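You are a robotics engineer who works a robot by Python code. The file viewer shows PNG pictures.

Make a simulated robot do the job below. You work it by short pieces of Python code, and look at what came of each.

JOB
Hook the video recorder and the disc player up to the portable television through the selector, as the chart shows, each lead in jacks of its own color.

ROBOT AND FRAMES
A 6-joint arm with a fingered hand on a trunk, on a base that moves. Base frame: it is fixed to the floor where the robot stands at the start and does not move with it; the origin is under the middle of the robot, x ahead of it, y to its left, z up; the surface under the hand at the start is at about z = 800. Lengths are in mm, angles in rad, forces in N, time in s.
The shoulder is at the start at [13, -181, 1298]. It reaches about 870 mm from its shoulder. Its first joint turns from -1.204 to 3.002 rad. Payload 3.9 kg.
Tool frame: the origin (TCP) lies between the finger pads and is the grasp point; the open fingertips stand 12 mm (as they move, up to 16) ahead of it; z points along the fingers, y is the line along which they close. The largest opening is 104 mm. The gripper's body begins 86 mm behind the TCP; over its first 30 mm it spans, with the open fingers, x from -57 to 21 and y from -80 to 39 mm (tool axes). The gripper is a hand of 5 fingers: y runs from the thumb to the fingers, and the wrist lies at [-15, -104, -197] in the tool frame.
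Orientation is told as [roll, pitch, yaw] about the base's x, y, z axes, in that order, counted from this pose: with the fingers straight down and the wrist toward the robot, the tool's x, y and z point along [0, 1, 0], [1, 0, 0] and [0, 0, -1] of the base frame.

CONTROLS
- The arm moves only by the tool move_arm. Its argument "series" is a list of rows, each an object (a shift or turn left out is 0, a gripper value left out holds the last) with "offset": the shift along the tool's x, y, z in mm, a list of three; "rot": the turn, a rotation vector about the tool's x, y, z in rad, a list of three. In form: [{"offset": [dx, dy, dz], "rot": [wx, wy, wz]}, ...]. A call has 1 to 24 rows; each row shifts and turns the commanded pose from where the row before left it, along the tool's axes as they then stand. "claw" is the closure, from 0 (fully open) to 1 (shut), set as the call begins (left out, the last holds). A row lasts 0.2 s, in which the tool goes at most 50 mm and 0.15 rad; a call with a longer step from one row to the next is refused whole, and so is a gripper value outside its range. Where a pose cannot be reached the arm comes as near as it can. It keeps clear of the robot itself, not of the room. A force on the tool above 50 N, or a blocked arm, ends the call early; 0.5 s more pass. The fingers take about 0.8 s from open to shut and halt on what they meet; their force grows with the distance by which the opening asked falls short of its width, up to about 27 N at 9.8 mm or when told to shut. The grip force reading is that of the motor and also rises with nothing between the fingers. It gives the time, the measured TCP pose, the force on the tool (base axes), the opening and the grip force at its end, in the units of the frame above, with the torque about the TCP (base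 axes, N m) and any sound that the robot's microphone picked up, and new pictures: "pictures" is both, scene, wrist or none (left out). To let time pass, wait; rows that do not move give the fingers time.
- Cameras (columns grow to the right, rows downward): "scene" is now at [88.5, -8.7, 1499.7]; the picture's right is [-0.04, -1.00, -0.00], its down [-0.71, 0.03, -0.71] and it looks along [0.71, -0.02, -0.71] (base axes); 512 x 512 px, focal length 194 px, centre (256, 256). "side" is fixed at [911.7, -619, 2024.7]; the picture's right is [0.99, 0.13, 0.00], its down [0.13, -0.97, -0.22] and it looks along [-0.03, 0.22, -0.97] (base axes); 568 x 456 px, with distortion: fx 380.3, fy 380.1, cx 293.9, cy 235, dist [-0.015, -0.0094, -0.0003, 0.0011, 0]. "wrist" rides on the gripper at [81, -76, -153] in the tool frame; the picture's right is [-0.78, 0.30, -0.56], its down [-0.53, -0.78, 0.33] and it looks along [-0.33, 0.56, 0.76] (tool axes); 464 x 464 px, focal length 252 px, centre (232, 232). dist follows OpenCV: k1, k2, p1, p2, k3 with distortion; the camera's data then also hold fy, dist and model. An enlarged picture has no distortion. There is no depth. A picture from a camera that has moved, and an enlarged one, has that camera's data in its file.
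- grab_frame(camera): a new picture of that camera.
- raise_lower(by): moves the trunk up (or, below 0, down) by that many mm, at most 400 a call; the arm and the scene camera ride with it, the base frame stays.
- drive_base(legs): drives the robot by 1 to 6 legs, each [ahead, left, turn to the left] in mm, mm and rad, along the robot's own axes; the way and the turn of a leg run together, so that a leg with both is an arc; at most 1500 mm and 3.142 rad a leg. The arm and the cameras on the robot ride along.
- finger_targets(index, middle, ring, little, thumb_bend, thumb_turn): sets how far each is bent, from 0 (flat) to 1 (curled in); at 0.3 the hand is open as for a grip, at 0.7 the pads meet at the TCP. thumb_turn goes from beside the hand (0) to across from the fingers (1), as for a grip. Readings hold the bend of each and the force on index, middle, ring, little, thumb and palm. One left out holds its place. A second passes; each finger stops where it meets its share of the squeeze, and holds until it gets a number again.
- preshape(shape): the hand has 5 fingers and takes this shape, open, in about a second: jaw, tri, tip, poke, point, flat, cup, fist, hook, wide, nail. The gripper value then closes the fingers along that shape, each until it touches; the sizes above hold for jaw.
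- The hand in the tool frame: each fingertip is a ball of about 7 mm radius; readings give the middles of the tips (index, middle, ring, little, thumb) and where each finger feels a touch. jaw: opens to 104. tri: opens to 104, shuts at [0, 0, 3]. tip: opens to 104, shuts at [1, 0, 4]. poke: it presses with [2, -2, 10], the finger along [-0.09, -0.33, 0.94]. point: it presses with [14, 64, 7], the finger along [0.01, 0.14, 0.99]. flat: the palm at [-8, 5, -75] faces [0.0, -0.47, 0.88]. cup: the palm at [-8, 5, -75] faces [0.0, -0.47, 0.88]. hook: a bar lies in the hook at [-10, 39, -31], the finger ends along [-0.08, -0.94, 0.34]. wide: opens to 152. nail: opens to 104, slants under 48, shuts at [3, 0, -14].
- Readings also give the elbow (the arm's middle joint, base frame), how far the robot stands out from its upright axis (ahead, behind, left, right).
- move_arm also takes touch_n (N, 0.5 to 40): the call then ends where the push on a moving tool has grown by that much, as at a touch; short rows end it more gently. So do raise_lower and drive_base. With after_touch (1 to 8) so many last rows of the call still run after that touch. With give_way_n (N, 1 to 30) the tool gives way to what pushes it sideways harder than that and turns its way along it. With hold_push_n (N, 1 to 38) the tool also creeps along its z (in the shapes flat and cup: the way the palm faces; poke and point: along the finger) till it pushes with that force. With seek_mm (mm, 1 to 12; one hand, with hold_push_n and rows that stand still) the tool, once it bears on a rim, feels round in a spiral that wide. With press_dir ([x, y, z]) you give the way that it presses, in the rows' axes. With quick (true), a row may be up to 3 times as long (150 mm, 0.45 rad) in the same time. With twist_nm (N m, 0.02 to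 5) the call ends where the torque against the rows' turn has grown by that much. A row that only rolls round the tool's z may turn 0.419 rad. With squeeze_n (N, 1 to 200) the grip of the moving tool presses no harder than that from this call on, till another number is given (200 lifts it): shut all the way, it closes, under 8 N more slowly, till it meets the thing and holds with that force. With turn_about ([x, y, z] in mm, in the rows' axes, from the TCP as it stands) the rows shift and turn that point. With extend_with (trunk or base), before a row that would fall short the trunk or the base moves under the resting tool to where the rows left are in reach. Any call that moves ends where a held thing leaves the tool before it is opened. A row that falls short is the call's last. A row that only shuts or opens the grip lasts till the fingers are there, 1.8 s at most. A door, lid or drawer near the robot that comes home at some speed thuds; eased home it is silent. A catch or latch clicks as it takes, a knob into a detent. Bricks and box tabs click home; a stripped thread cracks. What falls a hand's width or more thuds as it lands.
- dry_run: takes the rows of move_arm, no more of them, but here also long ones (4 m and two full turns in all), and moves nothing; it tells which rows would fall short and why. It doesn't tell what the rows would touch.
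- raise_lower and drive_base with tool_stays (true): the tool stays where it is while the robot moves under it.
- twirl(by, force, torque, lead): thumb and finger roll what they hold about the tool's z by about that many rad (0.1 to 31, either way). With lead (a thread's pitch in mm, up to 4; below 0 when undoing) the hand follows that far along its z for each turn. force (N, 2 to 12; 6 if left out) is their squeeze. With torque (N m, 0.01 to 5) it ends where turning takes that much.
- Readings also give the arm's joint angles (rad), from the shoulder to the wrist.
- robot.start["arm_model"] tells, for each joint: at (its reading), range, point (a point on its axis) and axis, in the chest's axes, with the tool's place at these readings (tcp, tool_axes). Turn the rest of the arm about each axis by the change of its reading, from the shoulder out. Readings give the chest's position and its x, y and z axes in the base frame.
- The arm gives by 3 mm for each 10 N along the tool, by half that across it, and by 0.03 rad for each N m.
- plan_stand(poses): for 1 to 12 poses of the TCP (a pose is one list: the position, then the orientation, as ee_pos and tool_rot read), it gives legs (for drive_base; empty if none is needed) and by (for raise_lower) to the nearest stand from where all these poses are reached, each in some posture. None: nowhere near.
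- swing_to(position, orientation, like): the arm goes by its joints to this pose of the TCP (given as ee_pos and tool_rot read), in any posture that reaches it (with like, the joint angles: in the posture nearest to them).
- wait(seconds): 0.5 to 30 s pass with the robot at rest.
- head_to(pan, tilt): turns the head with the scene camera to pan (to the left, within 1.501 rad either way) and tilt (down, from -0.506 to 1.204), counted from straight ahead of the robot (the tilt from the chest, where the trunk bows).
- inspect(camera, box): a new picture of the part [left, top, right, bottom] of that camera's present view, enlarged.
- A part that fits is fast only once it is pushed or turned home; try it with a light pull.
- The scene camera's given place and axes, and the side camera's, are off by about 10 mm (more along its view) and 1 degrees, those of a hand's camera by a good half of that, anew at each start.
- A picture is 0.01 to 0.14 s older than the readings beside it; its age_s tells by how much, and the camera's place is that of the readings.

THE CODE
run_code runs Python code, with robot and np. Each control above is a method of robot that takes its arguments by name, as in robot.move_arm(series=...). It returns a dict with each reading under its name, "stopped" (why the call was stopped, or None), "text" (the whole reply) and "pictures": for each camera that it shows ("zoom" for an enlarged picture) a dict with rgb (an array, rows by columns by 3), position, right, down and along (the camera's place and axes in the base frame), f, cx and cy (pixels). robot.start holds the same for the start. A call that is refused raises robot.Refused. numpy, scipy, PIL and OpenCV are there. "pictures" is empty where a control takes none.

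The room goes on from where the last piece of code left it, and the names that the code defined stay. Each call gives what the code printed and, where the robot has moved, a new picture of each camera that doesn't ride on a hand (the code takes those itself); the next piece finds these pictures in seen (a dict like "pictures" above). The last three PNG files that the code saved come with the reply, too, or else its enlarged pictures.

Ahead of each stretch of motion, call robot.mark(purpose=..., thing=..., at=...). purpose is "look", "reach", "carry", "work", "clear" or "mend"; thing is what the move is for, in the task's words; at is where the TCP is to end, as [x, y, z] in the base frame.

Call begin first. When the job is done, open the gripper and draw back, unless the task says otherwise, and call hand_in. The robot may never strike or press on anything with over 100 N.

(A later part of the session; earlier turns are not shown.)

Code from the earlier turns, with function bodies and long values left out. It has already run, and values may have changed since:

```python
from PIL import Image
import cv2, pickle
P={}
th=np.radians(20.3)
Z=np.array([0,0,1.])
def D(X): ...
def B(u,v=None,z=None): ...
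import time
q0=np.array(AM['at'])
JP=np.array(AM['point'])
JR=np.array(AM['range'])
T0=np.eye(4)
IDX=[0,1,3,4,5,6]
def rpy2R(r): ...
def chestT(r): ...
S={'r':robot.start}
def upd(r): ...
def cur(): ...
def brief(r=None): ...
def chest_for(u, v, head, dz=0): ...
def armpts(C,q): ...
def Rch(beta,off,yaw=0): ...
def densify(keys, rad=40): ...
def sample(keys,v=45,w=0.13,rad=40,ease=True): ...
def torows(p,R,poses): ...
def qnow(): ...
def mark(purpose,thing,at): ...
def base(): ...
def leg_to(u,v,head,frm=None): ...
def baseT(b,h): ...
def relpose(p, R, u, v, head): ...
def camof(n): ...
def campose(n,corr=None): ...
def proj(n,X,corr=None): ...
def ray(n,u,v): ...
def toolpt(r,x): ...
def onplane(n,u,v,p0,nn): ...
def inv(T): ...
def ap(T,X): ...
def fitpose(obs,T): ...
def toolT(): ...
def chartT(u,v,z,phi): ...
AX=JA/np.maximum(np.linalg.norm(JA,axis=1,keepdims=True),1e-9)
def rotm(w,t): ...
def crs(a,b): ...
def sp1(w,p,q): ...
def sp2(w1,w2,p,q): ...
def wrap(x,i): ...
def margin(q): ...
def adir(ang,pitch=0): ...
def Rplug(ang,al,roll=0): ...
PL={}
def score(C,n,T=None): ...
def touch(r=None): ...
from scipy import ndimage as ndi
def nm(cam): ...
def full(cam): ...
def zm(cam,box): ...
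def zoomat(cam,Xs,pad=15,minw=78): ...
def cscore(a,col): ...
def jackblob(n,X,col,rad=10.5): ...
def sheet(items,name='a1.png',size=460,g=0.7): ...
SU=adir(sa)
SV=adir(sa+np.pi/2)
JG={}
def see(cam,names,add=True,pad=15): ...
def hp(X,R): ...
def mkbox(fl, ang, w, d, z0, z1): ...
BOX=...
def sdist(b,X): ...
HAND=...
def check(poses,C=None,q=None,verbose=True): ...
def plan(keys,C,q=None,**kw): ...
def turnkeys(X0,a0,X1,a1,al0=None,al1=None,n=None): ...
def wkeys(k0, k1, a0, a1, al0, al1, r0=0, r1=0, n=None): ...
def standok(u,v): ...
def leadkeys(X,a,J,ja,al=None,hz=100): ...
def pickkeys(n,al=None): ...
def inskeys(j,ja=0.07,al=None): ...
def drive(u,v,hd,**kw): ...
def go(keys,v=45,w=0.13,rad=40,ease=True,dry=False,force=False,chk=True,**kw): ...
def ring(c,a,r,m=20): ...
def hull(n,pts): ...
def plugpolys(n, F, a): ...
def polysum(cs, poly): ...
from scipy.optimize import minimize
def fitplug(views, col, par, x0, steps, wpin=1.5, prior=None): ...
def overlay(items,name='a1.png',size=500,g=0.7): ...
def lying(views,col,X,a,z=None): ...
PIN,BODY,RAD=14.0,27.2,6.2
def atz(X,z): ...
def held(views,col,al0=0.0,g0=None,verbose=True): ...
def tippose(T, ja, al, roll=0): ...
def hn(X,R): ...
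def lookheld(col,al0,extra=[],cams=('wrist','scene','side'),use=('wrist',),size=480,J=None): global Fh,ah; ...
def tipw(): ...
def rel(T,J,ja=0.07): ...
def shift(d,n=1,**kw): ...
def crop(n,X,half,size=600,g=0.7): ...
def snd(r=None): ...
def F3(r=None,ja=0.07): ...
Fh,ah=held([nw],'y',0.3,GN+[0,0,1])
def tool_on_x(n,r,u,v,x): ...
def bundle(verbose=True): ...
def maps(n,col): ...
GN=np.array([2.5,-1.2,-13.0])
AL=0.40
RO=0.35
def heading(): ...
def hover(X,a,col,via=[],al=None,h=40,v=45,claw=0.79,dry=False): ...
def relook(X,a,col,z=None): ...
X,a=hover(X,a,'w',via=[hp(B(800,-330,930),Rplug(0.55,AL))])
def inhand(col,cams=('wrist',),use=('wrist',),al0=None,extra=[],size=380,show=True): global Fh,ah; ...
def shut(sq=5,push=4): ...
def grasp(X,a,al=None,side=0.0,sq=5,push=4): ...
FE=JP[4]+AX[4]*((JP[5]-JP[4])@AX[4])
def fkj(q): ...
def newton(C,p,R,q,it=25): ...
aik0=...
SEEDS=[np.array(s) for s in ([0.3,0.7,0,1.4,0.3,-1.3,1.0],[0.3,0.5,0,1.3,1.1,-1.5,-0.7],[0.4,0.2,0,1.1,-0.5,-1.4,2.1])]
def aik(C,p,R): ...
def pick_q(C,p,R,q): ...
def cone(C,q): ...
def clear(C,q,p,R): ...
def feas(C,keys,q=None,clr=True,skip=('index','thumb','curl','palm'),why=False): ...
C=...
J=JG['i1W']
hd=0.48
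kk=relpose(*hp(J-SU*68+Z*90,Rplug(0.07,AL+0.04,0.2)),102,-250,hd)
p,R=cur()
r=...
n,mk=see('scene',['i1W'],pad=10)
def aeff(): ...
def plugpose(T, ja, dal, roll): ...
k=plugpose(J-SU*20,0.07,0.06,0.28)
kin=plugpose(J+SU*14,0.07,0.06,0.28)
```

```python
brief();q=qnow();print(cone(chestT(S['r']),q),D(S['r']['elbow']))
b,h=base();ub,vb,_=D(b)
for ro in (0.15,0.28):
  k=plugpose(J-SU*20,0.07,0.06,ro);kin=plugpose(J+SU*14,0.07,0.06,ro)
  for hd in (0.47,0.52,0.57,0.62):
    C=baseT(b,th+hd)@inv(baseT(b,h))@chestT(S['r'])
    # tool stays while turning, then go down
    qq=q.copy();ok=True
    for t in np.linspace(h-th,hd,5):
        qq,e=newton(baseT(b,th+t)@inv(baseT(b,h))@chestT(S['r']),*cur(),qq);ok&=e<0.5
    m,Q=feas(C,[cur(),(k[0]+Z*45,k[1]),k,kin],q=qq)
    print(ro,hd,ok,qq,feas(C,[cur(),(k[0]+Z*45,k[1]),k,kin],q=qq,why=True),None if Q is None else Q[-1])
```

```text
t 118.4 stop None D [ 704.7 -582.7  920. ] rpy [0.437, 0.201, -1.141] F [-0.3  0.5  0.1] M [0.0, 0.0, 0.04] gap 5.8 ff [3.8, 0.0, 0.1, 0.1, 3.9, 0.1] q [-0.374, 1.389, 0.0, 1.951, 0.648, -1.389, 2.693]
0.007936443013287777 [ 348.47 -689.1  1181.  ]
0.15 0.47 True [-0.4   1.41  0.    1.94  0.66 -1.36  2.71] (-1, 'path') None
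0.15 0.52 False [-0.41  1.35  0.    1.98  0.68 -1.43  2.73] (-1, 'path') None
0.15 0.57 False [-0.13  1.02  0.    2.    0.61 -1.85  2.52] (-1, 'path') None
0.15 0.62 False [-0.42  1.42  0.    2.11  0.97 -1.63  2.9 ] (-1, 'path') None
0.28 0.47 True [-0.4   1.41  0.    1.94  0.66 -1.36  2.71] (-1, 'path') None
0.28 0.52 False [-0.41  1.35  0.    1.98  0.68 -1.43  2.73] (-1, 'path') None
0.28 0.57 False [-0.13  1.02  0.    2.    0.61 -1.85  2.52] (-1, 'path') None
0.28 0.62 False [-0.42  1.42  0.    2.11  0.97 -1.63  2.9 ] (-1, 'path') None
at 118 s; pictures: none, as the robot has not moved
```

```python
k=plugpose(J-SU*20,0.07,0.06,0.28);kin=plugpose(J+SU*14,0.07,0.06,0.28)
p,R=cur();poses=sample([(p,R),(k[0]+Z*30-SU*6,k[1]),k,kin],25,0.13,12)
print(robot.dry_run(series=torows(p,R,poses))['text'])
C=chestT(S['r'])
for kk in (k,kin):
    s=aik(C,*kk);print(s,[round(cone(C,x),3) for x in s])
for hd in (0.2,0.3,0.38):
    C=baseT(b,th+hd)@inv(baseT(b,h))@chestT(S['r'])
    print(hd,[(s.round(2),round(cone(C,s),2)) for kk in (cur(),k) for s in aik(C,*kk)[-1:]])
```

```text
every row is in reach
fingertips at the last pose, as now bent (base frame): [[915.0, -288.0, 839.0], [893.0, -297.0, 879.0], [875.0, -304.0, 882.0], [863.0, -308.0, 883.0], [905.0, -270.0, 847.0]]
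[array([ 0.08,  0.81,  0.  ,  1.55,  0.36, -1.52,  2.09])] [np.float64(0.377)]
[array([ 0.25,  0.72,  0.  ,  1.37,  0.27, -1.5 ,  1.97])] [np.float64(0.397)]
0.2 [(array([ 0.44,  0.38,  0.  ,  1.61, -0.12, -1.68,  1.75]), np.float64(0.55)), (array([ 0.52,  0.34,  0.  ,  1.25, -0.08, -1.51,  1.71]), np.float64(0.47))]
0.3 [(array([ 0.29,  0.58,  0.  ,  1.72,  0.05, -1.71,  1.92]), np.float64(0.46)), (array([ 0.39,  0.48,  0.  ,  1.37,  0.05, -1.55,  1.81]), np.float64(0.47))]
0.38 [(array([ 0.12,  0.8 ,  0.  ,  1.81,  0.24, -1.69,  2.12]), np.float64(0.34)), (array([ 0.26,  0.62,  0.  ,  1.46,  0.18, -1.56,  1.92]), np.float64(0.45))]
at 118 s; pictures: scene, side
```

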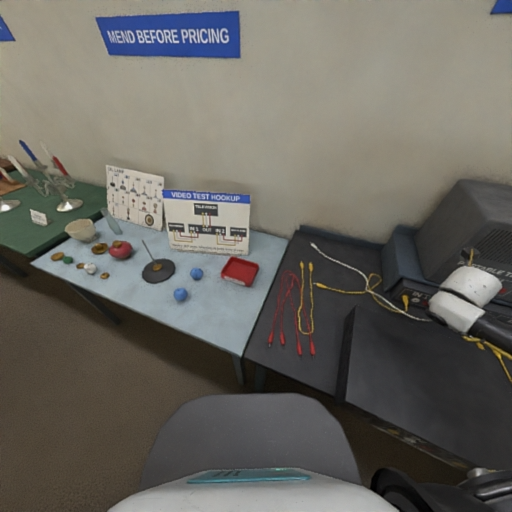

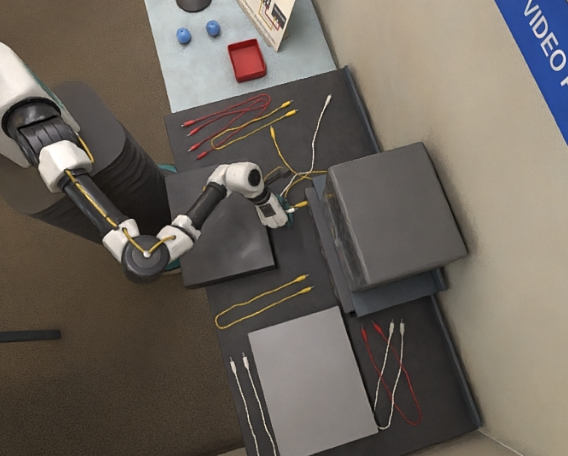

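```python
def go(keys,v=45,w=0.13,rad=40,ease=True,dry=False,force=False,chk=True,**kw):
    p,R=cur();poses=sample([(p,R)]+[(k[0],k[1]) for k in keys],v,w,rad,ease);C=chestT(S['r'])
    if dry:
        o=check(poses);print('  min cone',round(min(cone(C,q) for q in o[1]),2));return o
    if chk and not force:
        e,Q,wst=check(poses,verbose=False);cn=min(cone(C,q) for q in Q[1:])
        hit=[x for x in wst if x[1][0]<0 and x[0][0] not in ('index','curl','thumb')]
        if e>3 or hit or cn<0.1:
            check(poses);print('cone',cn);raise Exception('path refused by my check')
    rows=torows(p,R,poses);nc=int(np.ceil(len(rows)/24));k=int(np.ceil(len(rows)/nc))
    for i in range(0,len(rows),k):
        r=upd(robot.move_arm(series=rows[i:i+k],**kw));kw.pop('claw',None)
        if r['stopped']: print('STOPPED',r['stopped'][:70]);break
    return r
go([(k[0]+Z*30-SU*6,k[1]),k],v=18,rad=12,force=True);brief();print(touch())
ns=inhand('w',cams=('wrist','side','scene'),use=('wrist','side'),al0=aeff(),extra=[J],size=480)
print('tip rel',rel(tipw(),J),'axis',rel(cur()[1]@ah,0))
```

```text
t 120.0 stop None D [ 722.5 -579.6  829.1] rpy [0.296, 0.282, -1.147] F [-0.2  0.2 -0.2] M [-0.01, 0.01, 0.0] gap 5.9 ff [3.5, 0.0, 0.0, 0.0, 3.5, 0.0] q [0.066, 0.815, 0.0, 1.569, 0.368, -1.527, 2.105]
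['touch: [[2.5, 4.8, -11.5], -, -, -, [3.0, -7.5, -13.0]]']
held: ahead 16.1 dy -0.6 dz 2.3 alpha 20.9 yaw -0.0 score 269 tip [30.6 -1.8  0. ]
tip rel [-20.19  -1.86  -2.83] axis [ 1.    0.02 -0.07]
at 120 s; pictures: scene, side, a1.png
```

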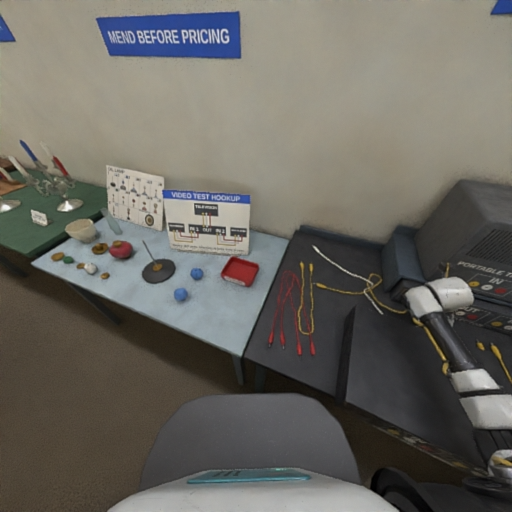

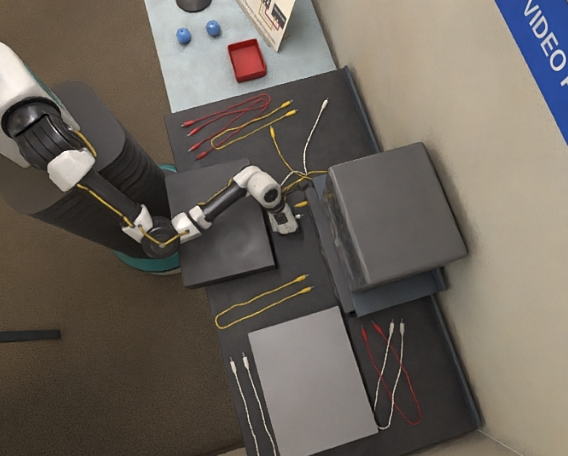

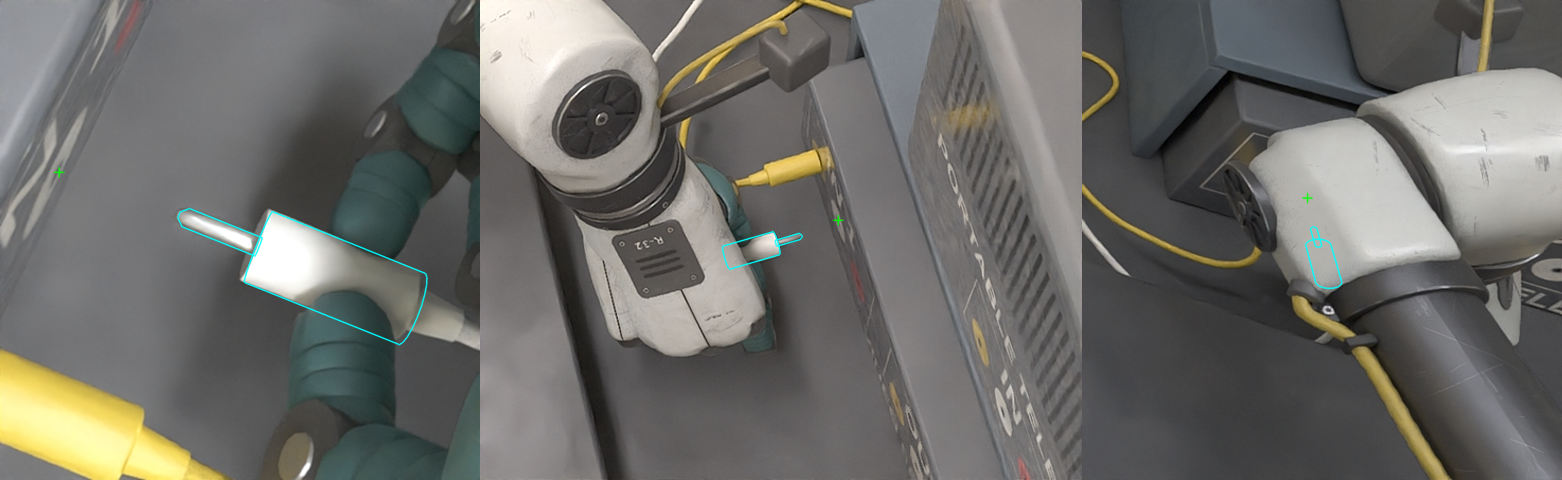

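```python
def curves(o,F,a,rad=None):
    rad=rad or RAD
    v=o-F;w=v-a*(v@a);dist=np.linalg.norm(w);w/=dist;e=crs(a,w);ca=rad/dist;sa=np.sqrt(1-ca*ca);cs=[]
    for s in (1,-1):
        off=rad*(s*sa*e+ca*w);cs.append((np.array([F+off-a*t for t in np.linspace(0.7,BODY-1.5,22)]),0.6))
        off=PR*s*e;cs.append((np.array([F+off+a*t for t in np.linspace(2.0,PIN-2.0,10)]),0.6))
    t=np.linspace(-1.3,1.3,22)[:,None];cs.append((F+rad*(np.cos(t)*w+np.sin(t)*e),1.0))
    if v@a>0:
        for s in (1,-1):
            t=s*np.linspace(0.42,1.3,8)[:,None];cs.append((F+rad*(-np.cos(t)*w+np.sin(t)*e),1.0*min(1,(v@a)/dist/0.05)))
    t=np.linspace(-1.1,1.1,7)[:,None];vv=v/np.linalg.norm(v);ap_=crs(vv,e);ap_*=np.sign(ap_@a)
    cs.append((F+a*(PIN-PR)+PR*(np.cos(t)*ap_+np.sin(t)*e),0.8))
    return cs
PR=1.5
def edgemaps(n,sig):
    a=np.asarray(P[n]['rgb']).astype('float32');b=cv2.GaussianBlur(a,(0,0),0.8);teal=((b[...,1]-b[...,0])>0.09*(b[...,1]+b[...,0])/2+3)&((b[...,2]-b[...,0])>4)
    ok=~ndi.binary_dilation(ndi.binary_opening(teal,iterations=2),iterations=5);l=np.log(cv2.GaussianBlur(a,(0,0),sig)+30)
    gx=cv2.Sobel(l,cv2.CV_32F,1,0)/8*sig;gy=cv2.Sobel(l,cv2.CV_32F,0,1)/8*sig
    return np.stack([(gx*gx).mean(-1)*ok,(gx*gy).mean(-1)*ok,(gy*gy).mean(-1)*ok])
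def edgescore(n,M,F,a,rad=None):
    o,Rc_=campose(n) if n not in _CP else _CP[n];p_=P[n];tot=0;UV=[];NN=[];WW=[]
    for X,w in curves(o,F,a,rad):
        d=(X-o)@Rc_;uv=np.stack([p_['cx']+p_['f']*d[:,0]/d[:,2],p_['cy']+p_['f']*d[:,1]/d[:,2]],1);t=np.gradient(uv,axis=0);t/=np.linalg.norm(t,axis=1,keepdims=True)+1e-9
        UV.append(uv);NN.append(np.c_[-t[:,1],t[:,0]]);WW.append(np.full(len(uv),w))
    uv=np.vstack(UV);N=np.vstack(NN);W=np.concatenate(WW);c=[uv[:,1]-0.5,uv[:,0]-0.5]
    m=[ndi.map_coordinates(M[i],c,order=1,mode='constant') for i in range(3)]
    g=np.sqrt(np.maximum(m[0]*N[:,0]**2+2*m[1]*N[:,0]*N[:,1]+m[2]*N[:,1]**2,0));return (W*np.sqrt(g)).sum()
_CP={}
def edgefit(n,par,starts,steps,prior,sigs=(2.5,1.2)):
    _CP[n]=campose(n);Ms=[edgemaps(n,s) for s in sigs];res=[]
    for x in starts:
        x=np.array(x,float)
        for M,sc in zip(Ms,(1,0.3)):
            s=minimize(lambda x:-edgescore(n,M,*par(x))+prior(x),x,method='Nelder-Mead',options=dict(initial_simplex=np.vstack([x,x+np.diag(steps)*sc]),xatol=0.02,fatol=0.003,maxfev=350));x=s.x
        res.append((s.fun,x))
    res.sort(key=lambda t:t[0]);return res
def drawc(n,F,a,size=600,g=0.7,marks=[]):
    im=(np.asarray(P[n]['rgb']).astype(float)/255)**g*255;k=size/im.shape[0];im=cv2.resize(im.astype('uint8'),None,fx=k,fy=k,interpolation=cv2.INTER_CUBIC)
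    for X,w in curves(campose(n)[0],F,a):
        for u_,v_ in proj(n,X): cv2.circle(im,(int(u_*k*16-8),int(v_*k*16-8)),14,(255,0,255),-1,cv2.LINE_AA,4)
    for m in marks:
        x,y=int(m[0]*k*16-8),int(m[1]*k*16-8);cv2.line(im,(x-80,y),(x+80,y),(0,255,0),1,cv2.LINE_AA,4);cv2.line(im,(x,y-80),(x,y+80),(0,255,0),1,cv2.LINE_AA,4)
    return im[:size]
def heldfit(n,r,F0,a0):
    p=np.array(r['ee_pos']);R=rpy2R(r['tool_rot']);o=R.T@(campose(n)[0]-p);vd=(F0-o)/np.linalg.norm(F0-o)
    e=crs(a0,vd);e/=np.linalg.norm(e);f=crs(vd,e);w=crs(e,a0)
    def loc(x):
        a=a0+e*x[3]/25+w*x[4]/25;a/=np.linalg.norm(a);return F0+f*x[0]+e*x[1]+vd*x[2],a
    def prior(x):
        F,a=loc(x);d=GN-F;d=d-a*(d@a);return 0.10*(d@w)**2
    res=edgefit(n,lambda x:(p+R@loc(x)[0],R@loc(x)[1]),[[0,0,0,0,s] for s in (-4,0,4)],[0.6,0.6,2,0.6,2],prior)
    out=[]
    for sc,x in res:
        F,a=loc(x);ah_=(F-GN)@a;c=F-a*ah_-GN;out.append('[%.1f: ahead %.1f off %s al %.1f yaw %.1f]'%(-sc,ah_,c.round(1),np.degrees(np.arctan2(a[2],a[0])),np.degrees(np.arcsin(a[1]))))
    print(*out);return loc(res[0][1])
nw=zoomat('wrist',[toolpt(S['r'],Fh-ah*5)],pad=5)
t0=time.time();Fh,ah=heldfit(nw,S['r'],Fh,ah);print(time.time()-t0)
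p,R=cur();Image.fromarray(drawc(nw,p+R@Fh,R@ah,700)).save('a1.png');print('tip rel',rel(tipw(),J),'axis',rel(R@ah,0))
```

```text
[26.6: ahead 17.4 off [-0.7 -0.2  2.3] al 17.0 yaw -0.2] [26.6: ahead 17.4 off [-0.7 -0.2  2.3] al 17.0 yaw -0.2] [24.5: ahead 17.0 off [-0.8 -0.3  2.2] al 20.6 yaw 2.1]
0.7831315994262695
tip rel [-19.47  -2.68  -1.16] axis [1. 0. 0.]
at 121 s; pictures: a1.png
```

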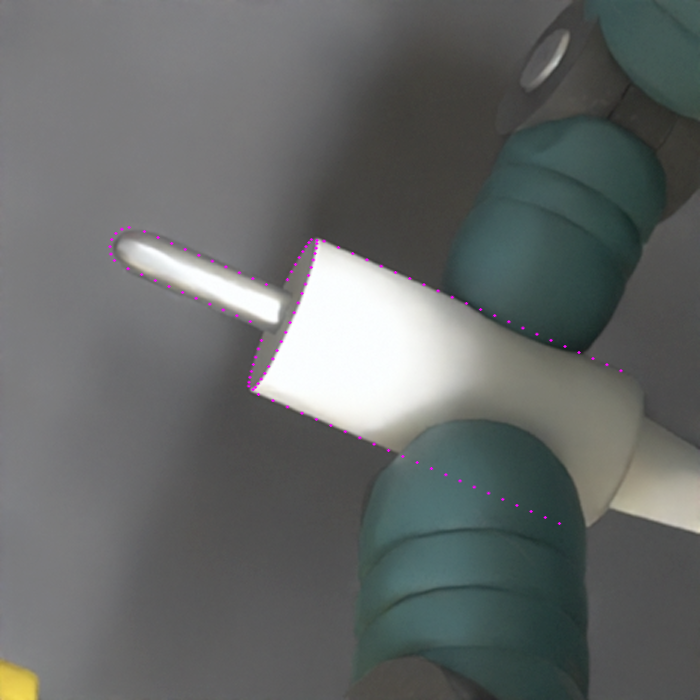

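```python
JRAD=10.4
def jackfit(n,J,ja,free=(0,1),rad=None,rng=2.5):
    rad=rad or JRAD;a=adir(ja);l=adir(ja+np.pi/2);t=np.linspace(0,2*np.pi,72,endpoint=False)[:,None];ring_=np.cos(t)*l+np.sin(t)*Z;ax=np.array([a,l,Z])[list(free)]
    def sc(M,x,rad):
        uv=proj(n,J+x@ax+rad*ring_);tt=np.roll(uv,-1,0)-np.roll(uv,1,0);tt/=np.linalg.norm(tt,axis=1,keepdims=True)+1e-9;c=[uv[:,1]-.5,uv[:,0]-.5]
        m=[ndi.map_coordinates(M[i],c,order=1) for i in range(3)];return np.sqrt(np.sqrt(np.maximum(m[0]*tt[:,1]**2-2*m[1]*tt[:,0]*tt[:,1]+m[2]*tt[:,0]**2,0))).sum()
    M=edgemaps(n,1.3);g=np.arange(-rng,rng+.01,0.5)
    best=max((np.array([i,j]) for i in g for j in g),key=lambda x:sc(M,x,rad))
    s=minimize(lambda x:-sc(M,x,rad),best,method='Nelder-Mead',options=dict(initial_simplex=np.vstack([best,best+np.eye(2)*0.3]),xatol=0.02,fatol=0.002))
    Jn=J+s.x@ax;return Jn,proj(n,Jn+rad*ring_[::3])
def drawpts(n,pts,size=500,g=0.7,box=None):
    im=(np.asarray(P[n]['rgb']).astype(float)/255)**g*255;o=np.zeros(2)
    if box is not None:
        c,hf=box;o=np.clip(np.round(c-hf),0,np.array(im.shape[1::-1])-2*hf).astype(int);im=im[o[1]:o[1]+2*hf,o[0]:o[0]+2*hf]
    k=size/im.shape[0];im=cv2.resize(im.astype('uint8'),None,fx=k,fy=k,interpolation=cv2.INTER_CUBIC)
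    for u_,v_ in pts: cv2.circle(im,(int((u_-o[0])*k*16-8),int((v_-o[1])*k*16-8)),14,(255,0,255),-1,cv2.LINE_AA,4)
    return im[:size]
nj=zoomat('wrist',[J,tipw()],pad=15);Jw,pts=jackfit(nj,J,0.07);print('jack by wrist',rel(Jw,J),'tip rel',rel(tipw(),Jw))
nd=zoomat('side',[J],pad=5)
Image.fromarray(np.hstack([drawpts(nj,np.vstack([pts,proj(nj,[tipw()+SU*s for s in (0,5,10,15,20)])])),drawpts(nd,proj(nd,[tipw(),J,JG['i1Y'],JG['i1R']]),box=(proj(nd,J),90))])).save('a1.png')
```

```text
jack by wrist [ 0.49 -0.47  0.  ] tip rel [-19.95  -2.22  -1.16]
at 121 s; pictures: a1.png
```

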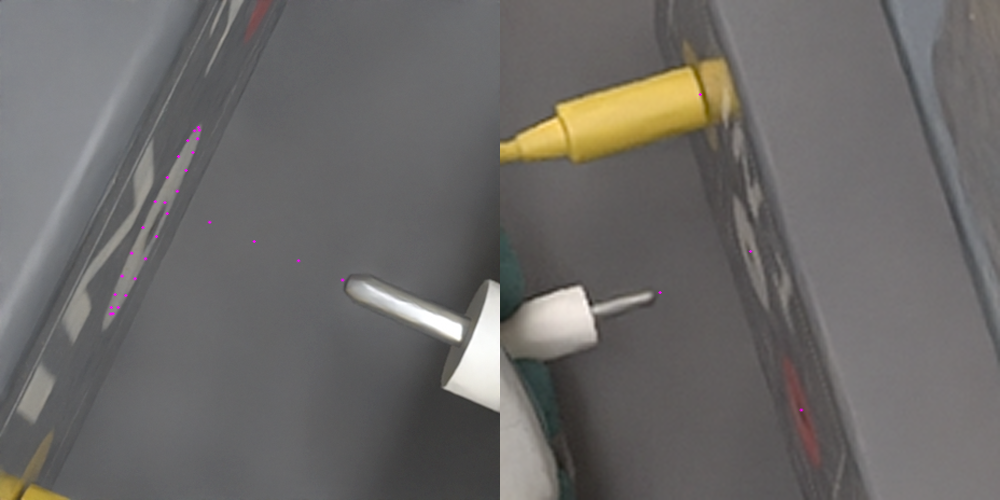

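```python
JRAD=11.2
def rowsw(ds):
    R=cur()[1];return [{'offset':[float(x) for x in R.T@np.array(d,float)]} for d in ds]
def enter(err,ja=0.07,tn=3.0):
    # err: tip relative to the hole (ahead, left, up)
    a=adir(ja);l=adir(ja+np.pi/2);d=-err[0]-3.0;c=-err[1]*l-err[2]*Z;p0=cur()[0]
    n=max(2,int(np.ceil(d/5)));ds=[a*d/n+(c/(n-1) if i<n-1 else 0) for i in range(n)]+[a*2.0]*6
    r=upd(robot.move_arm(series=rowsw(ds),touch_n=tn));m=rel(cur()[0],p0,ja)
    print('enter: stopped',bool(r['stopped']),'moved',m.round(1),'depth',round(m[0]+err[0],1),'F',F3(ja=ja),r['finger forces'],snd());return m[0]+err[0]
Jw,pts=jackfit(nj,J,0.07);err=rel(tipw(),Jw);print(err);err[2]=-0.7
mark('work','white lead',cur()[0]+SU*34)
dep=enter(err)
def peek(J,size=400):
    nw=zoomat('wrist',[toolpt(S['r'],Fh-ah*5)],pad=12);nd=zoomat('side',[J],pad=5)
    Image.fromarray(np.hstack([drawpts(nw,[],size),drawpts(nd,[],size,box=(proj(nd,J),70))])).save('a1.png');return nw,nd
nw,nd=peek(J)
```

```text
[-19.95  -2.88  -1.16]
enter: stopped True moved [22.2  2.1 -0.1] depth 2.3 F [-0.2 -0.  -0.7] [5.8, 0.0, 0.0, 0.0, 5.2, 0.1] []
at 123 s; pictures: scene, side, a1.png
```

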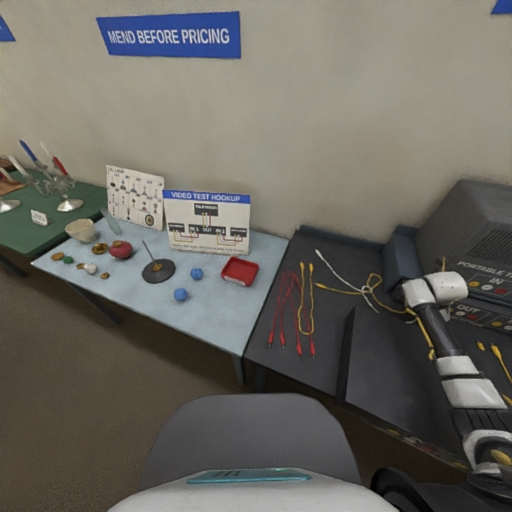

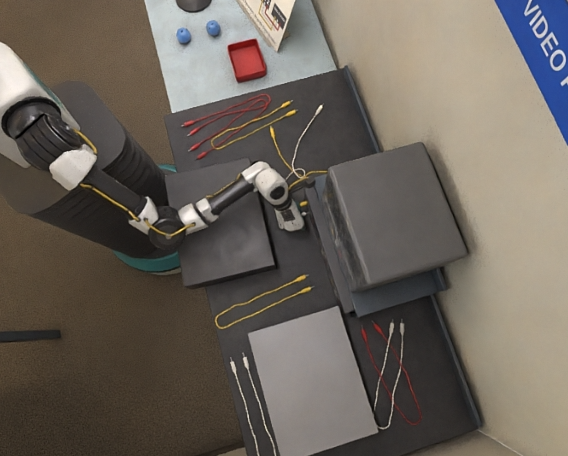

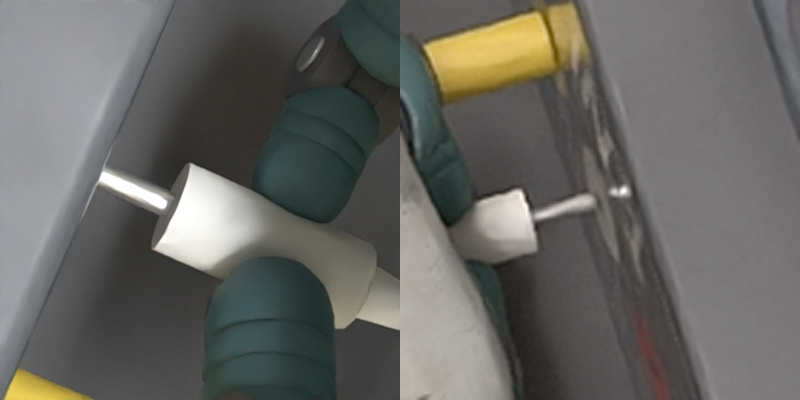

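```python
Fh0,ah0=Fh.copy(),ah.copy()
Fh,ah=heldfit(nw,S['r'],Fh,ah);p,R=cur()
print('tip rel',rel(tipw(),Jw),'axis',rel(R@ah,0),'tip moved in hand',rel(R@(Fh+PIN*ah-Fh0-PIN*ah0),0))
Image.fromarray(drawc(nw,p+R@Fh,R@ah,500)).save('a1.png')
```

```text
[16.4: ahead 15.0 off [-0.4 -0.5  1. ] al 22.3 yaw 0.8] [16.2: ahead 15.2 off [-0.3  0.3  0.8] al 23.0 yaw -1.1] [8.6: ahead 18.3 off [ 0.9  2.6 -1. ] al 52.0 yaw 5.5]
tip rel [-0.32 -0.58 -2.61] axis [ 1.    0.01 -0.09] tip moved in hand [-2.59  0.2  -1.44]
at 123 s; pictures: a1.png
```

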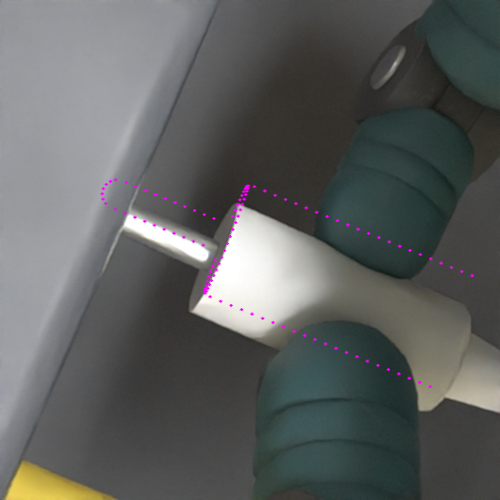

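```python
def heldfit(n,r,F0,a0,verbose=True):
    p=np.array(r['ee_pos']);R=rpy2R(r['tool_rot']);_CP[n]=campose(n);o=R.T@(_CP[n][0]-p)
    M=edgemaps(n,3.0);cand=[]
    al0=np.arctan2(a0[2],a0[0]);h0=(F0-GN)@a0
    for dal in (-18,-12,-6,0,6,12):
      for yw in (-5,0,5):
        al=al0+np.radians(dal);ye=np.radians(yw);a=np.array([np.cos(al)*np.cos(ye),np.sin(ye),np.sin(al)*np.cos(ye)])
        for dh in (-4,-3,-2,-1,0,1,2,3):
          for dy in (-2,-1,0,1,2):
            F=GN+[0,dy,1.3]+a*(h0+dh);cand.append((edgescore(n,M,p+R@F,R@a),F,a))
    cand.sort(key=lambda c:-c[0]);_,F0,a0=cand[0]
    vd=(F0-o)/np.linalg.norm(F0-o);e=crs(a0,vd);e/=np.linalg.norm(e);f=crs(vd,e);w=crs(e,a0)
    def loc(x):
        a=a0+e*x[3]/25+w*x[4]/25;a/=np.linalg.norm(a);return F0+f*x[0]+e*x[1]+vd*x[2],a
    def prior(x):
        F,a=loc(x);d=GN+[0,0,1.3]-F;d=d-a*(d@a);return 0.15*(d@w)**2
    res=edgefit(n,lambda x:(p+R@loc(x)[0],R@loc(x)[1]),[[0,0,0,0,s] for s in (-3,0,3)],[0.6,0.6,2,0.6,2],prior)
    sc,x=res[0];F,a=loc(x);ah_=(F-GN)@a;c=F-a*ah_-GN
    if verbose: print('held [%.1f]: ahead %.1f off %s al %.1f yaw %.1f'%(-sc,ah_,c.round(1),np.degrees(np.arctan2(a[2],a[0])),np.degrees(np.arcsin(a[1]))))
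    return F,a
Fh,ah=heldfit(nw,S['r'],Fh0,ah0)
print('tip rel',rel(tipw(),Jw),'axis',rel(R@ah,0),'tip moved in hand',rel(R@(Fh+PIN*ah-Fh0-PIN*ah0),0),touch(),S['r']['fingertips'])
Image.fromarray(drawc(nw,p+R@Fh,R@ah,500)).save('a1.png')
```

```text
held [24.4]: ahead 15.0 off [-1.1 -2.5  3.1] al 21.4 yaw 2.3
tip rel [-0.36  1.07 -3.83] axis [ 1.   -0.02 -0.08] tip moved in hand [-2.63  1.85 -2.66] ['touch: [[4.0, 4.7, -10.0], -, -, -, [2.9, -8.4, -12.4]]'] [[3.5, 7.6, -13.3], [-8.2, -2.4, -58.8], [-25.1, -3.4, -64.4], [-37.4, -4.9, -70.4], [3.1, -12.7, -15.3]]
at 123 s; pictures: a1.png
```

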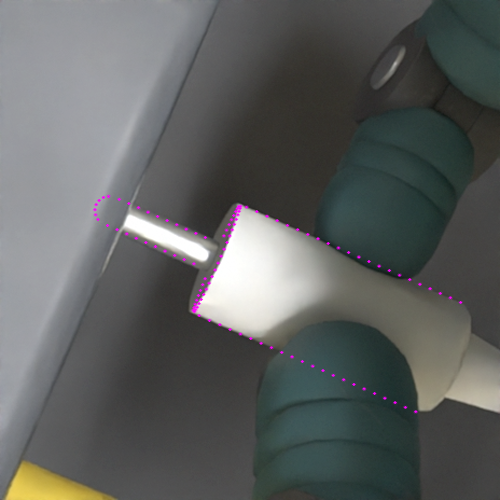

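```python
def heldfit(n,r,F0,a0,verbose=True):
    p=np.array(r['ee_pos']);R=rpy2R(r['tool_rot']);_CP[n]=campose(n);o=R.T@(_CP[n][0]-p)
    M=edgemaps(n,3.0);cand=[]
    al0=np.arctan2(a0[2],a0[0]);h0=(F0-GN)@a0
    for dal in (-18,-12,-6,0,6,12):
      for yw in (-5,0,5):
        al=al0+np.radians(dal);ye=np.radians(yw);a=np.array([np.cos(al)*np.cos(ye),np.sin(ye),np.sin(al)*np.cos(ye)])
        for dh in (-4,-3,-2,-1,0,1,2,3):
          for dy in (-3,-2,-1,0,1,2):
            F=GN+[0,dy,1.3]+a*(h0+dh);cand.append((edgescore(n,M,p+R@F,R@a),F,a))
    cand.sort(key=lambda c:-c[0]);_,F0,a0=cand[0]
    vd=(F0-o)/np.linalg.norm(F0-o);e=crs(a0,vd);e/=np.linalg.norm(e);f=crs(vd,e);w=crs(e,a0)
    if w@vd>0: w=-w
    A0=F0+RAD*w
    def loc(x):
        a=a0+e*x[3]/25+w*x[4]/25;a/=np.linalg.norm(a);ww=w-a*(w@a);return A0+f*x[0]+e*x[1]+vd*x[2]-RAD*ww/np.linalg.norm(ww),a
    def prior(x):
        F,a=loc(x);d=GN+[0,0,1.3]-F;d=d-a*(d@a);return 0.15*(d@w)**2
    res=edgefit(n,lambda x:(p+R@loc(x)[0],R@loc(x)[1]),[[0,0,0,0,s] for s in (-4,-2,0,2,4,6)],[0.5,0.5,2,0.6,1],prior,sigs=(1.8,1.1))
    sc,x=res[0];F,a=loc(x);ah_=(F-GN)@a;c=F-a*ah_-GN
    if verbose: print('held [%.1f]: ahead %.1f off %s al %.1f yaw %.1f'%(-sc,ah_,c.round(1),np.degrees(np.arctan2(a[2],a[0])),np.degrees(np.arcsin(a[1]))))
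    return F,a
Fh,ah=heldfit(nw,S['r'],Fh0,ah0)
print('tip rel',rel(tipw(),Jw),'axis',rel(R@ah,0),'tip moved in hand',rel(R@(Fh+PIN*ah-Fh0-PIN*ah0),0))
Image.fromarray(drawc(nw,p+R@Fh,R@ah,500)).save('a1.png')
```

```text
held [26.9]: ahead 15.4 off [-1.  -2.3  3.3] al 17.2 yaw 0.2
tip rel [ 0.28  1.45 -1.82] axis [ 1. -0. -0.] tip moved in hand [-1.99  2.23 -0.65]
at 123 s; pictures: a1.png
```

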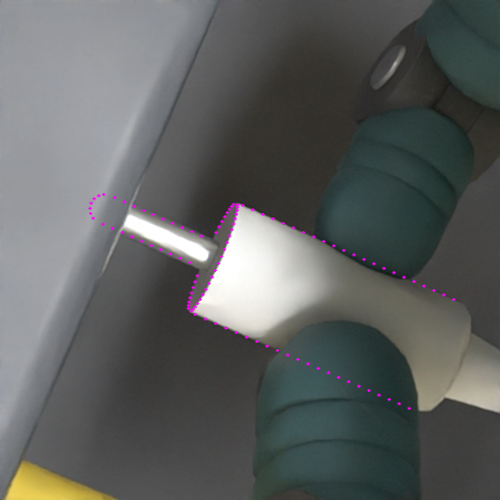

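```python
p0=cur()[0]
r=upd(robot.move_arm(series=rowsw([-SU*1.5-SV*0.7+Z*0.8,-SV*0.7+Z*0.8]+[SU*1.5]*7),touch_n=3.0));print(bool(r['stopped']),rel(cur()[0],p0),F3(),r['finger forces'],snd())
nw,nd=peek(J);Fh,ah=heldfit(nw,S['r'],Fh,ah);print('tip rel',rel(tipw(),Jw),'axis',rel(cur()[1]@ah,0))
```

```text
True [ 4.55 -0.85  3.3 ] [-1.1  0.2  0.4] [6.7, 0.0, 0.1, 0.1, 6.6, 0.0] []
held [24.2]: ahead 16.2 off [-1.1 -1.7  3. ] al 19.1 yaw -0.6
tip rel [5.49 0.61 0.76] axis [ 1.    0.02 -0.03]
at 126 s; pictures: scene, side, a1.png
```

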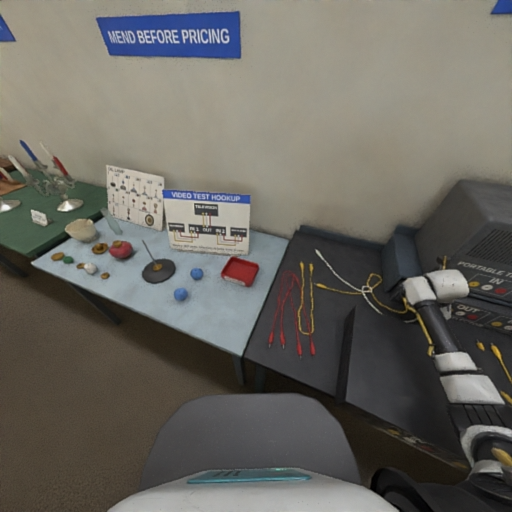

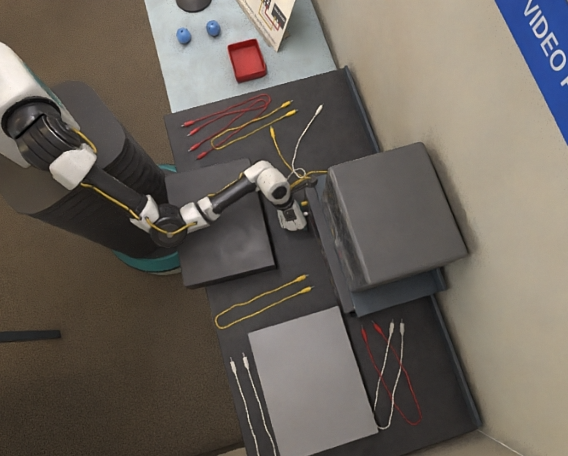

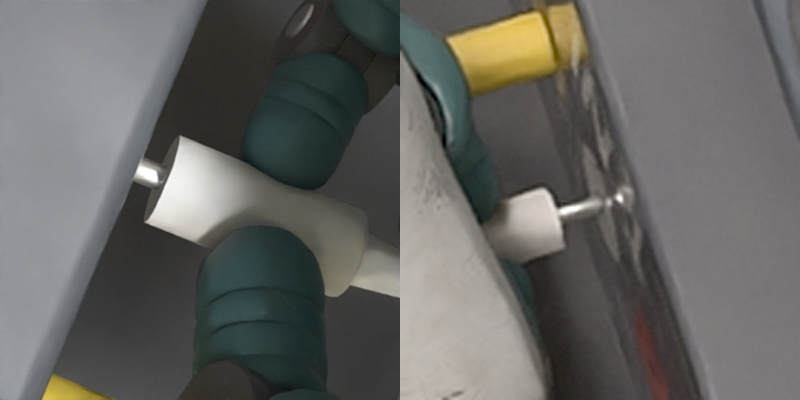

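```python
def press(d,ja=0.07,n=None,sq=24):
    p0=cur()[0];n=n or max(3,int(np.ceil(d/1.7)))
    r=upd(robot.move_arm(series=rowsw([adir(ja)*d/n]*n),give_way_n=1.0,squeeze_n=sq,claw=1.0))
    print('press: moved',rel(cur()[0],p0,ja).round(1),'F',F3(ja=ja),r['finger forces'],snd(),r['stopped']);return r
r=press(14);nw,nd=peek(J)
```

```text
press: moved [11.4  0.8 -1.3] F [-8.5  2.4  1.7] [21.7, 0.0, 0.0, 0.1, 21.7, 0.1] ['heard: snap'] None
at 128 s; pictures: scene, side, a1.png
```

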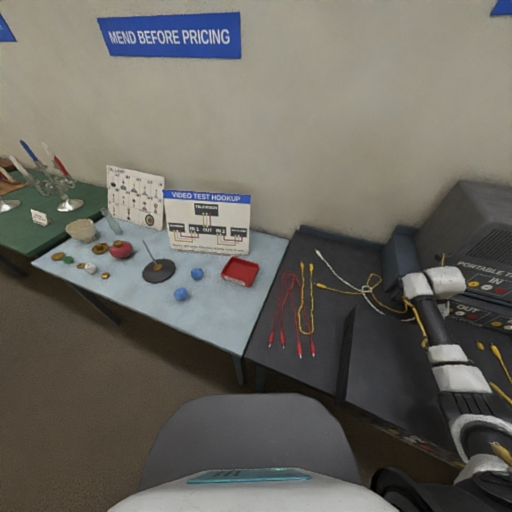

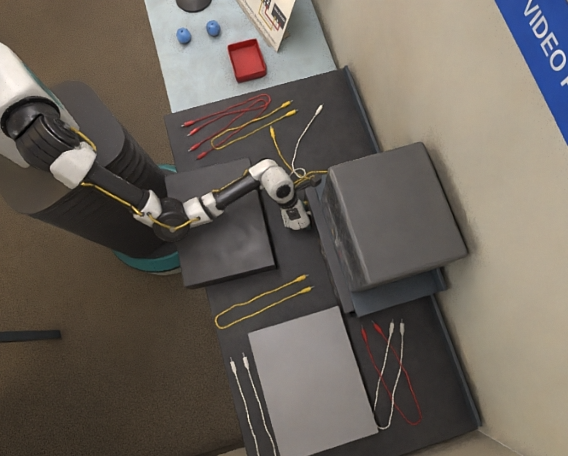

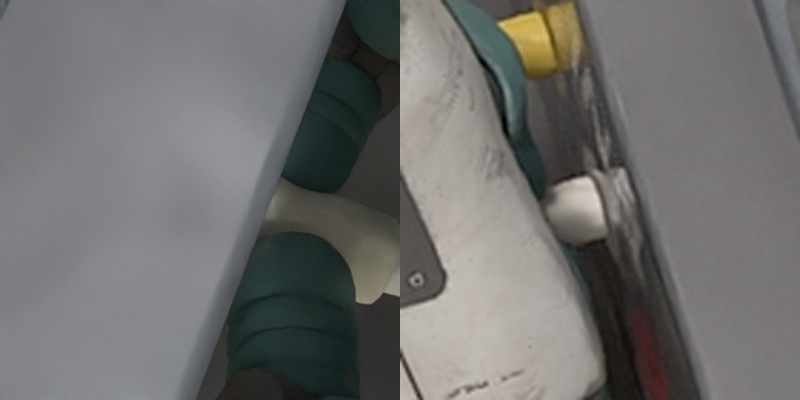

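```python
def finish(ja=0.07,up=75,back=25,side=0,claw=0.82,name='lead',pull=3.5):
    a=adir(ja);f=F3(ja=ja);d=(-f[0]+pull)/1.65;p0=cur()[0]
    r=upd(robot.move_arm(series=rowsw([-a*d/3]*3)));f=F3(ja=ja);print('pull: F',f,'moved',rel(cur()[0],p0,ja).round(1),snd())
    if f[0]<1.5:
        r=upd(robot.move_arm(series=rowsw([-a*1.5])));f=F3(ja=ja);print('pull: F',f,'moved',rel(cur()[0],p0,ja).round(1),snd())
        if f[0]<1.5: print('NOT HELD?');return False
    p,R=cur();end=p-R[:,2]*22+Z*(up-20)-a*back+adir(ja+np.pi/2)*side
    mark('clear',name,end)
    r=upd(robot.move_arm(series=rowsw([(a*f[0]+adir(ja+np.pi/2)*f[1]+Z*f[2])/1.8,0*a,0*a]),claw=claw));print('open gap',r['finger_gap'],r['finger forces'],F3(ja=ja),snd())
    p,R=cur();go([(p-R[:,2]*24,R),(end,R)],v=22,rad=10,force=True);print(snd());return True
finish(name='white lead',up=85,back=5,side=40)
def survey(Xs,size=650):
    nd=zoomat('side',Xs,pad=10);overlay([(nd,[],[])],size=size);return nd
nd=survey([B(700,-620,800),B(1000,-120,800),B(400,-130,800)])
```

```text
pull: F [ 2.9  0.3 -1. ] moved [-1.2  0.2  0.9] []
open gap 19.7 [0.0, 0.0, 0.0, 0.1, 0.0, 0.0] [ 0.  -0.4  0.7] []
[]
at 132 s; pictures: scene, side, a1.png
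```

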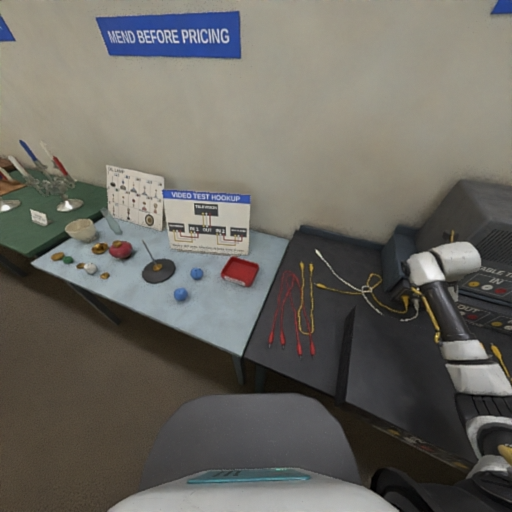

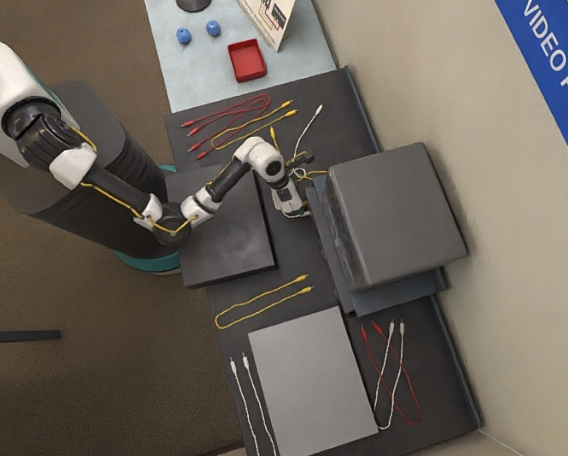

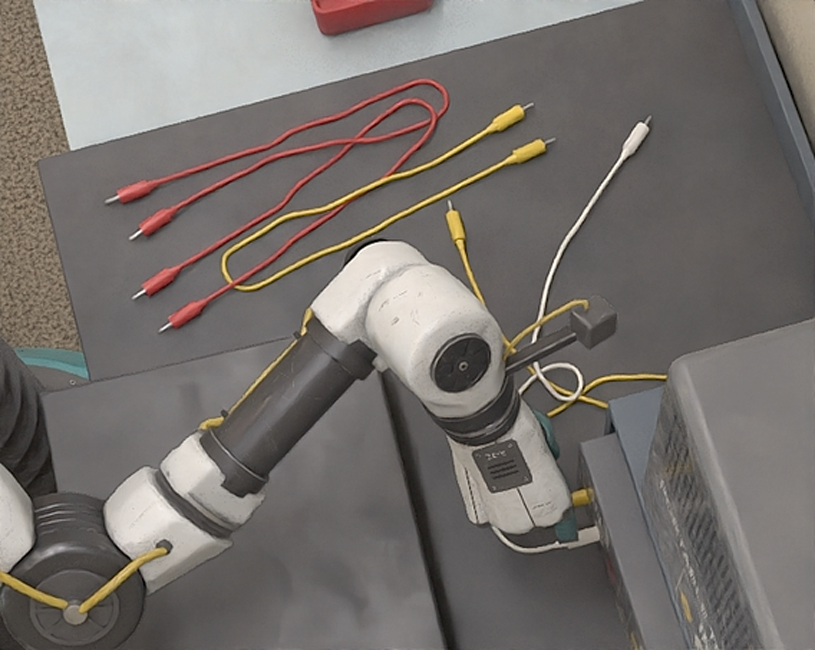

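```python
n1=zoomat('scene',[B(480,-270,802),B(740,-130,802)],pad=6);n2=zoomat('side',[B(480,-270,802),B(740,-130,802)],pad=6)
overlay([(n1,[],[]),(n2,[],[])],size=650,g=0.8)
GB=17.0
nd=zoomat('side',[B(420,-290,800),B(820,-130,800)],pad=10)
for n in ('red1','red2','red3','red4','yA1','yA2'):
    X,a,s=lying([nd],n[0],*PL[n]);PL[n]=(X,a%(2*np.pi));print(n,D(X).round(),round(np.degrees(a)),round(s))
```

```text
red1 [ 436. -155.  806.] -170 437
red2 [ 450. -189.  806.] -155 444
red3 [ 444. -248.  806.] -156 433
red4 [ 461. -285.  806.] -155 431
yA1 [ 781. -159.  806.] 22 439
yA2 [ 793. -196.  806.] 17 436
at 132 s; pictures: a1.png
```

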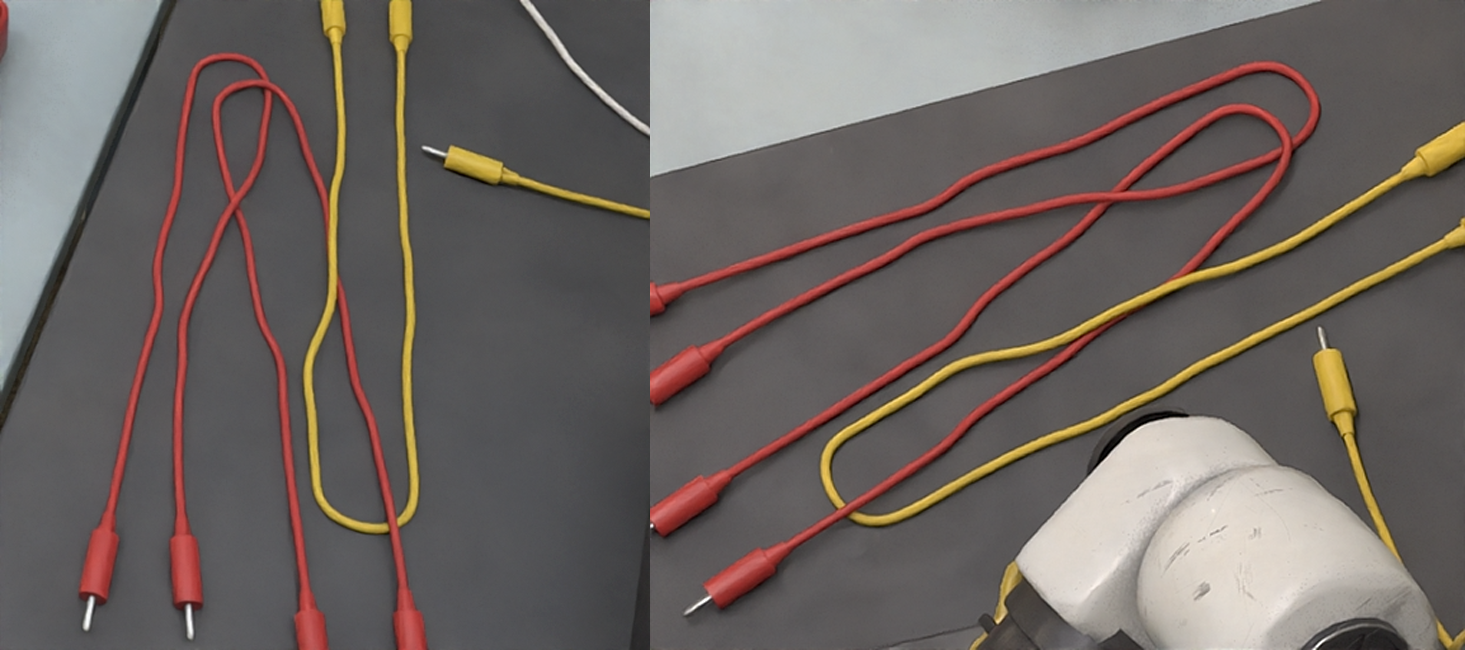

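```python
AL=0.45
BOX['tv']=mkbox((803,-567),0.068,290,245,912,1170);BOX['sel']=mkbox((767.5,-511),0.07,400,200,800,894)
HAND['cam']=([[81,-76,-153]],19)
def Chd(hd,u=None,v=None,dz=0):
    b,h=base();b2=b if u is None else B(u,v,0);C=baseT(b2,th+hd)@inv(baseT(b,h))@chestT(S['r']);C[2,3]+=dz;return C
def ins(j,al=0.38,ro=0.28,ja=0.07,h=70):
    J=JG[j];d=adir(ja);R=Rplug(ja,al,ro);return [hp(J-d*58+Z*h,R),hp(J-d*50,R),hp(J-d*17,R)]
for hd in (0.25,0.3,0.35,0.4,0.47):
    C=Chd(hd);print(hd,feas(C,pickkeys('yA1'),why=True),feas(C,ins('oY',ro=0),why=True),feas(C,ins('oY',ro=0.15),why=True))
```

```text
0.25 (-1, 'start') (0.11, 'cam-tv') (0.11, 'cam-tv')
0.3 (-1, 'start') (0.11, 'cam-tv') (0.11, 'cam-tv')
0.35 (-1, 'start') (0.11, 'cam-tv') (0.11, 'cam-tv')
0.4 (-0.02, 'lim') (0.11, 'cam-tv') (0.11, 'cam-tv')
0.47 (0.17, 'lim') (0.11, 'cam-tv') (-1, 'start')
at 132 s; pictures: none, as the robot has not moved
```

```python
X,a=PL['yA1'];GB=19.0;X=X-2*adir(a)
mark('reach','yellow lead',X)
X,a=hover(X,a,'y',via=[hp(B(745,-380,925),Rplug(0.2,AL,0.1))])
```

```text
plug [ 781.9 -158.4  806.2] 22.2 shift [2.5 0.1 0. ] score 266
at 135 s; pictures: scene, side, a1.png
```

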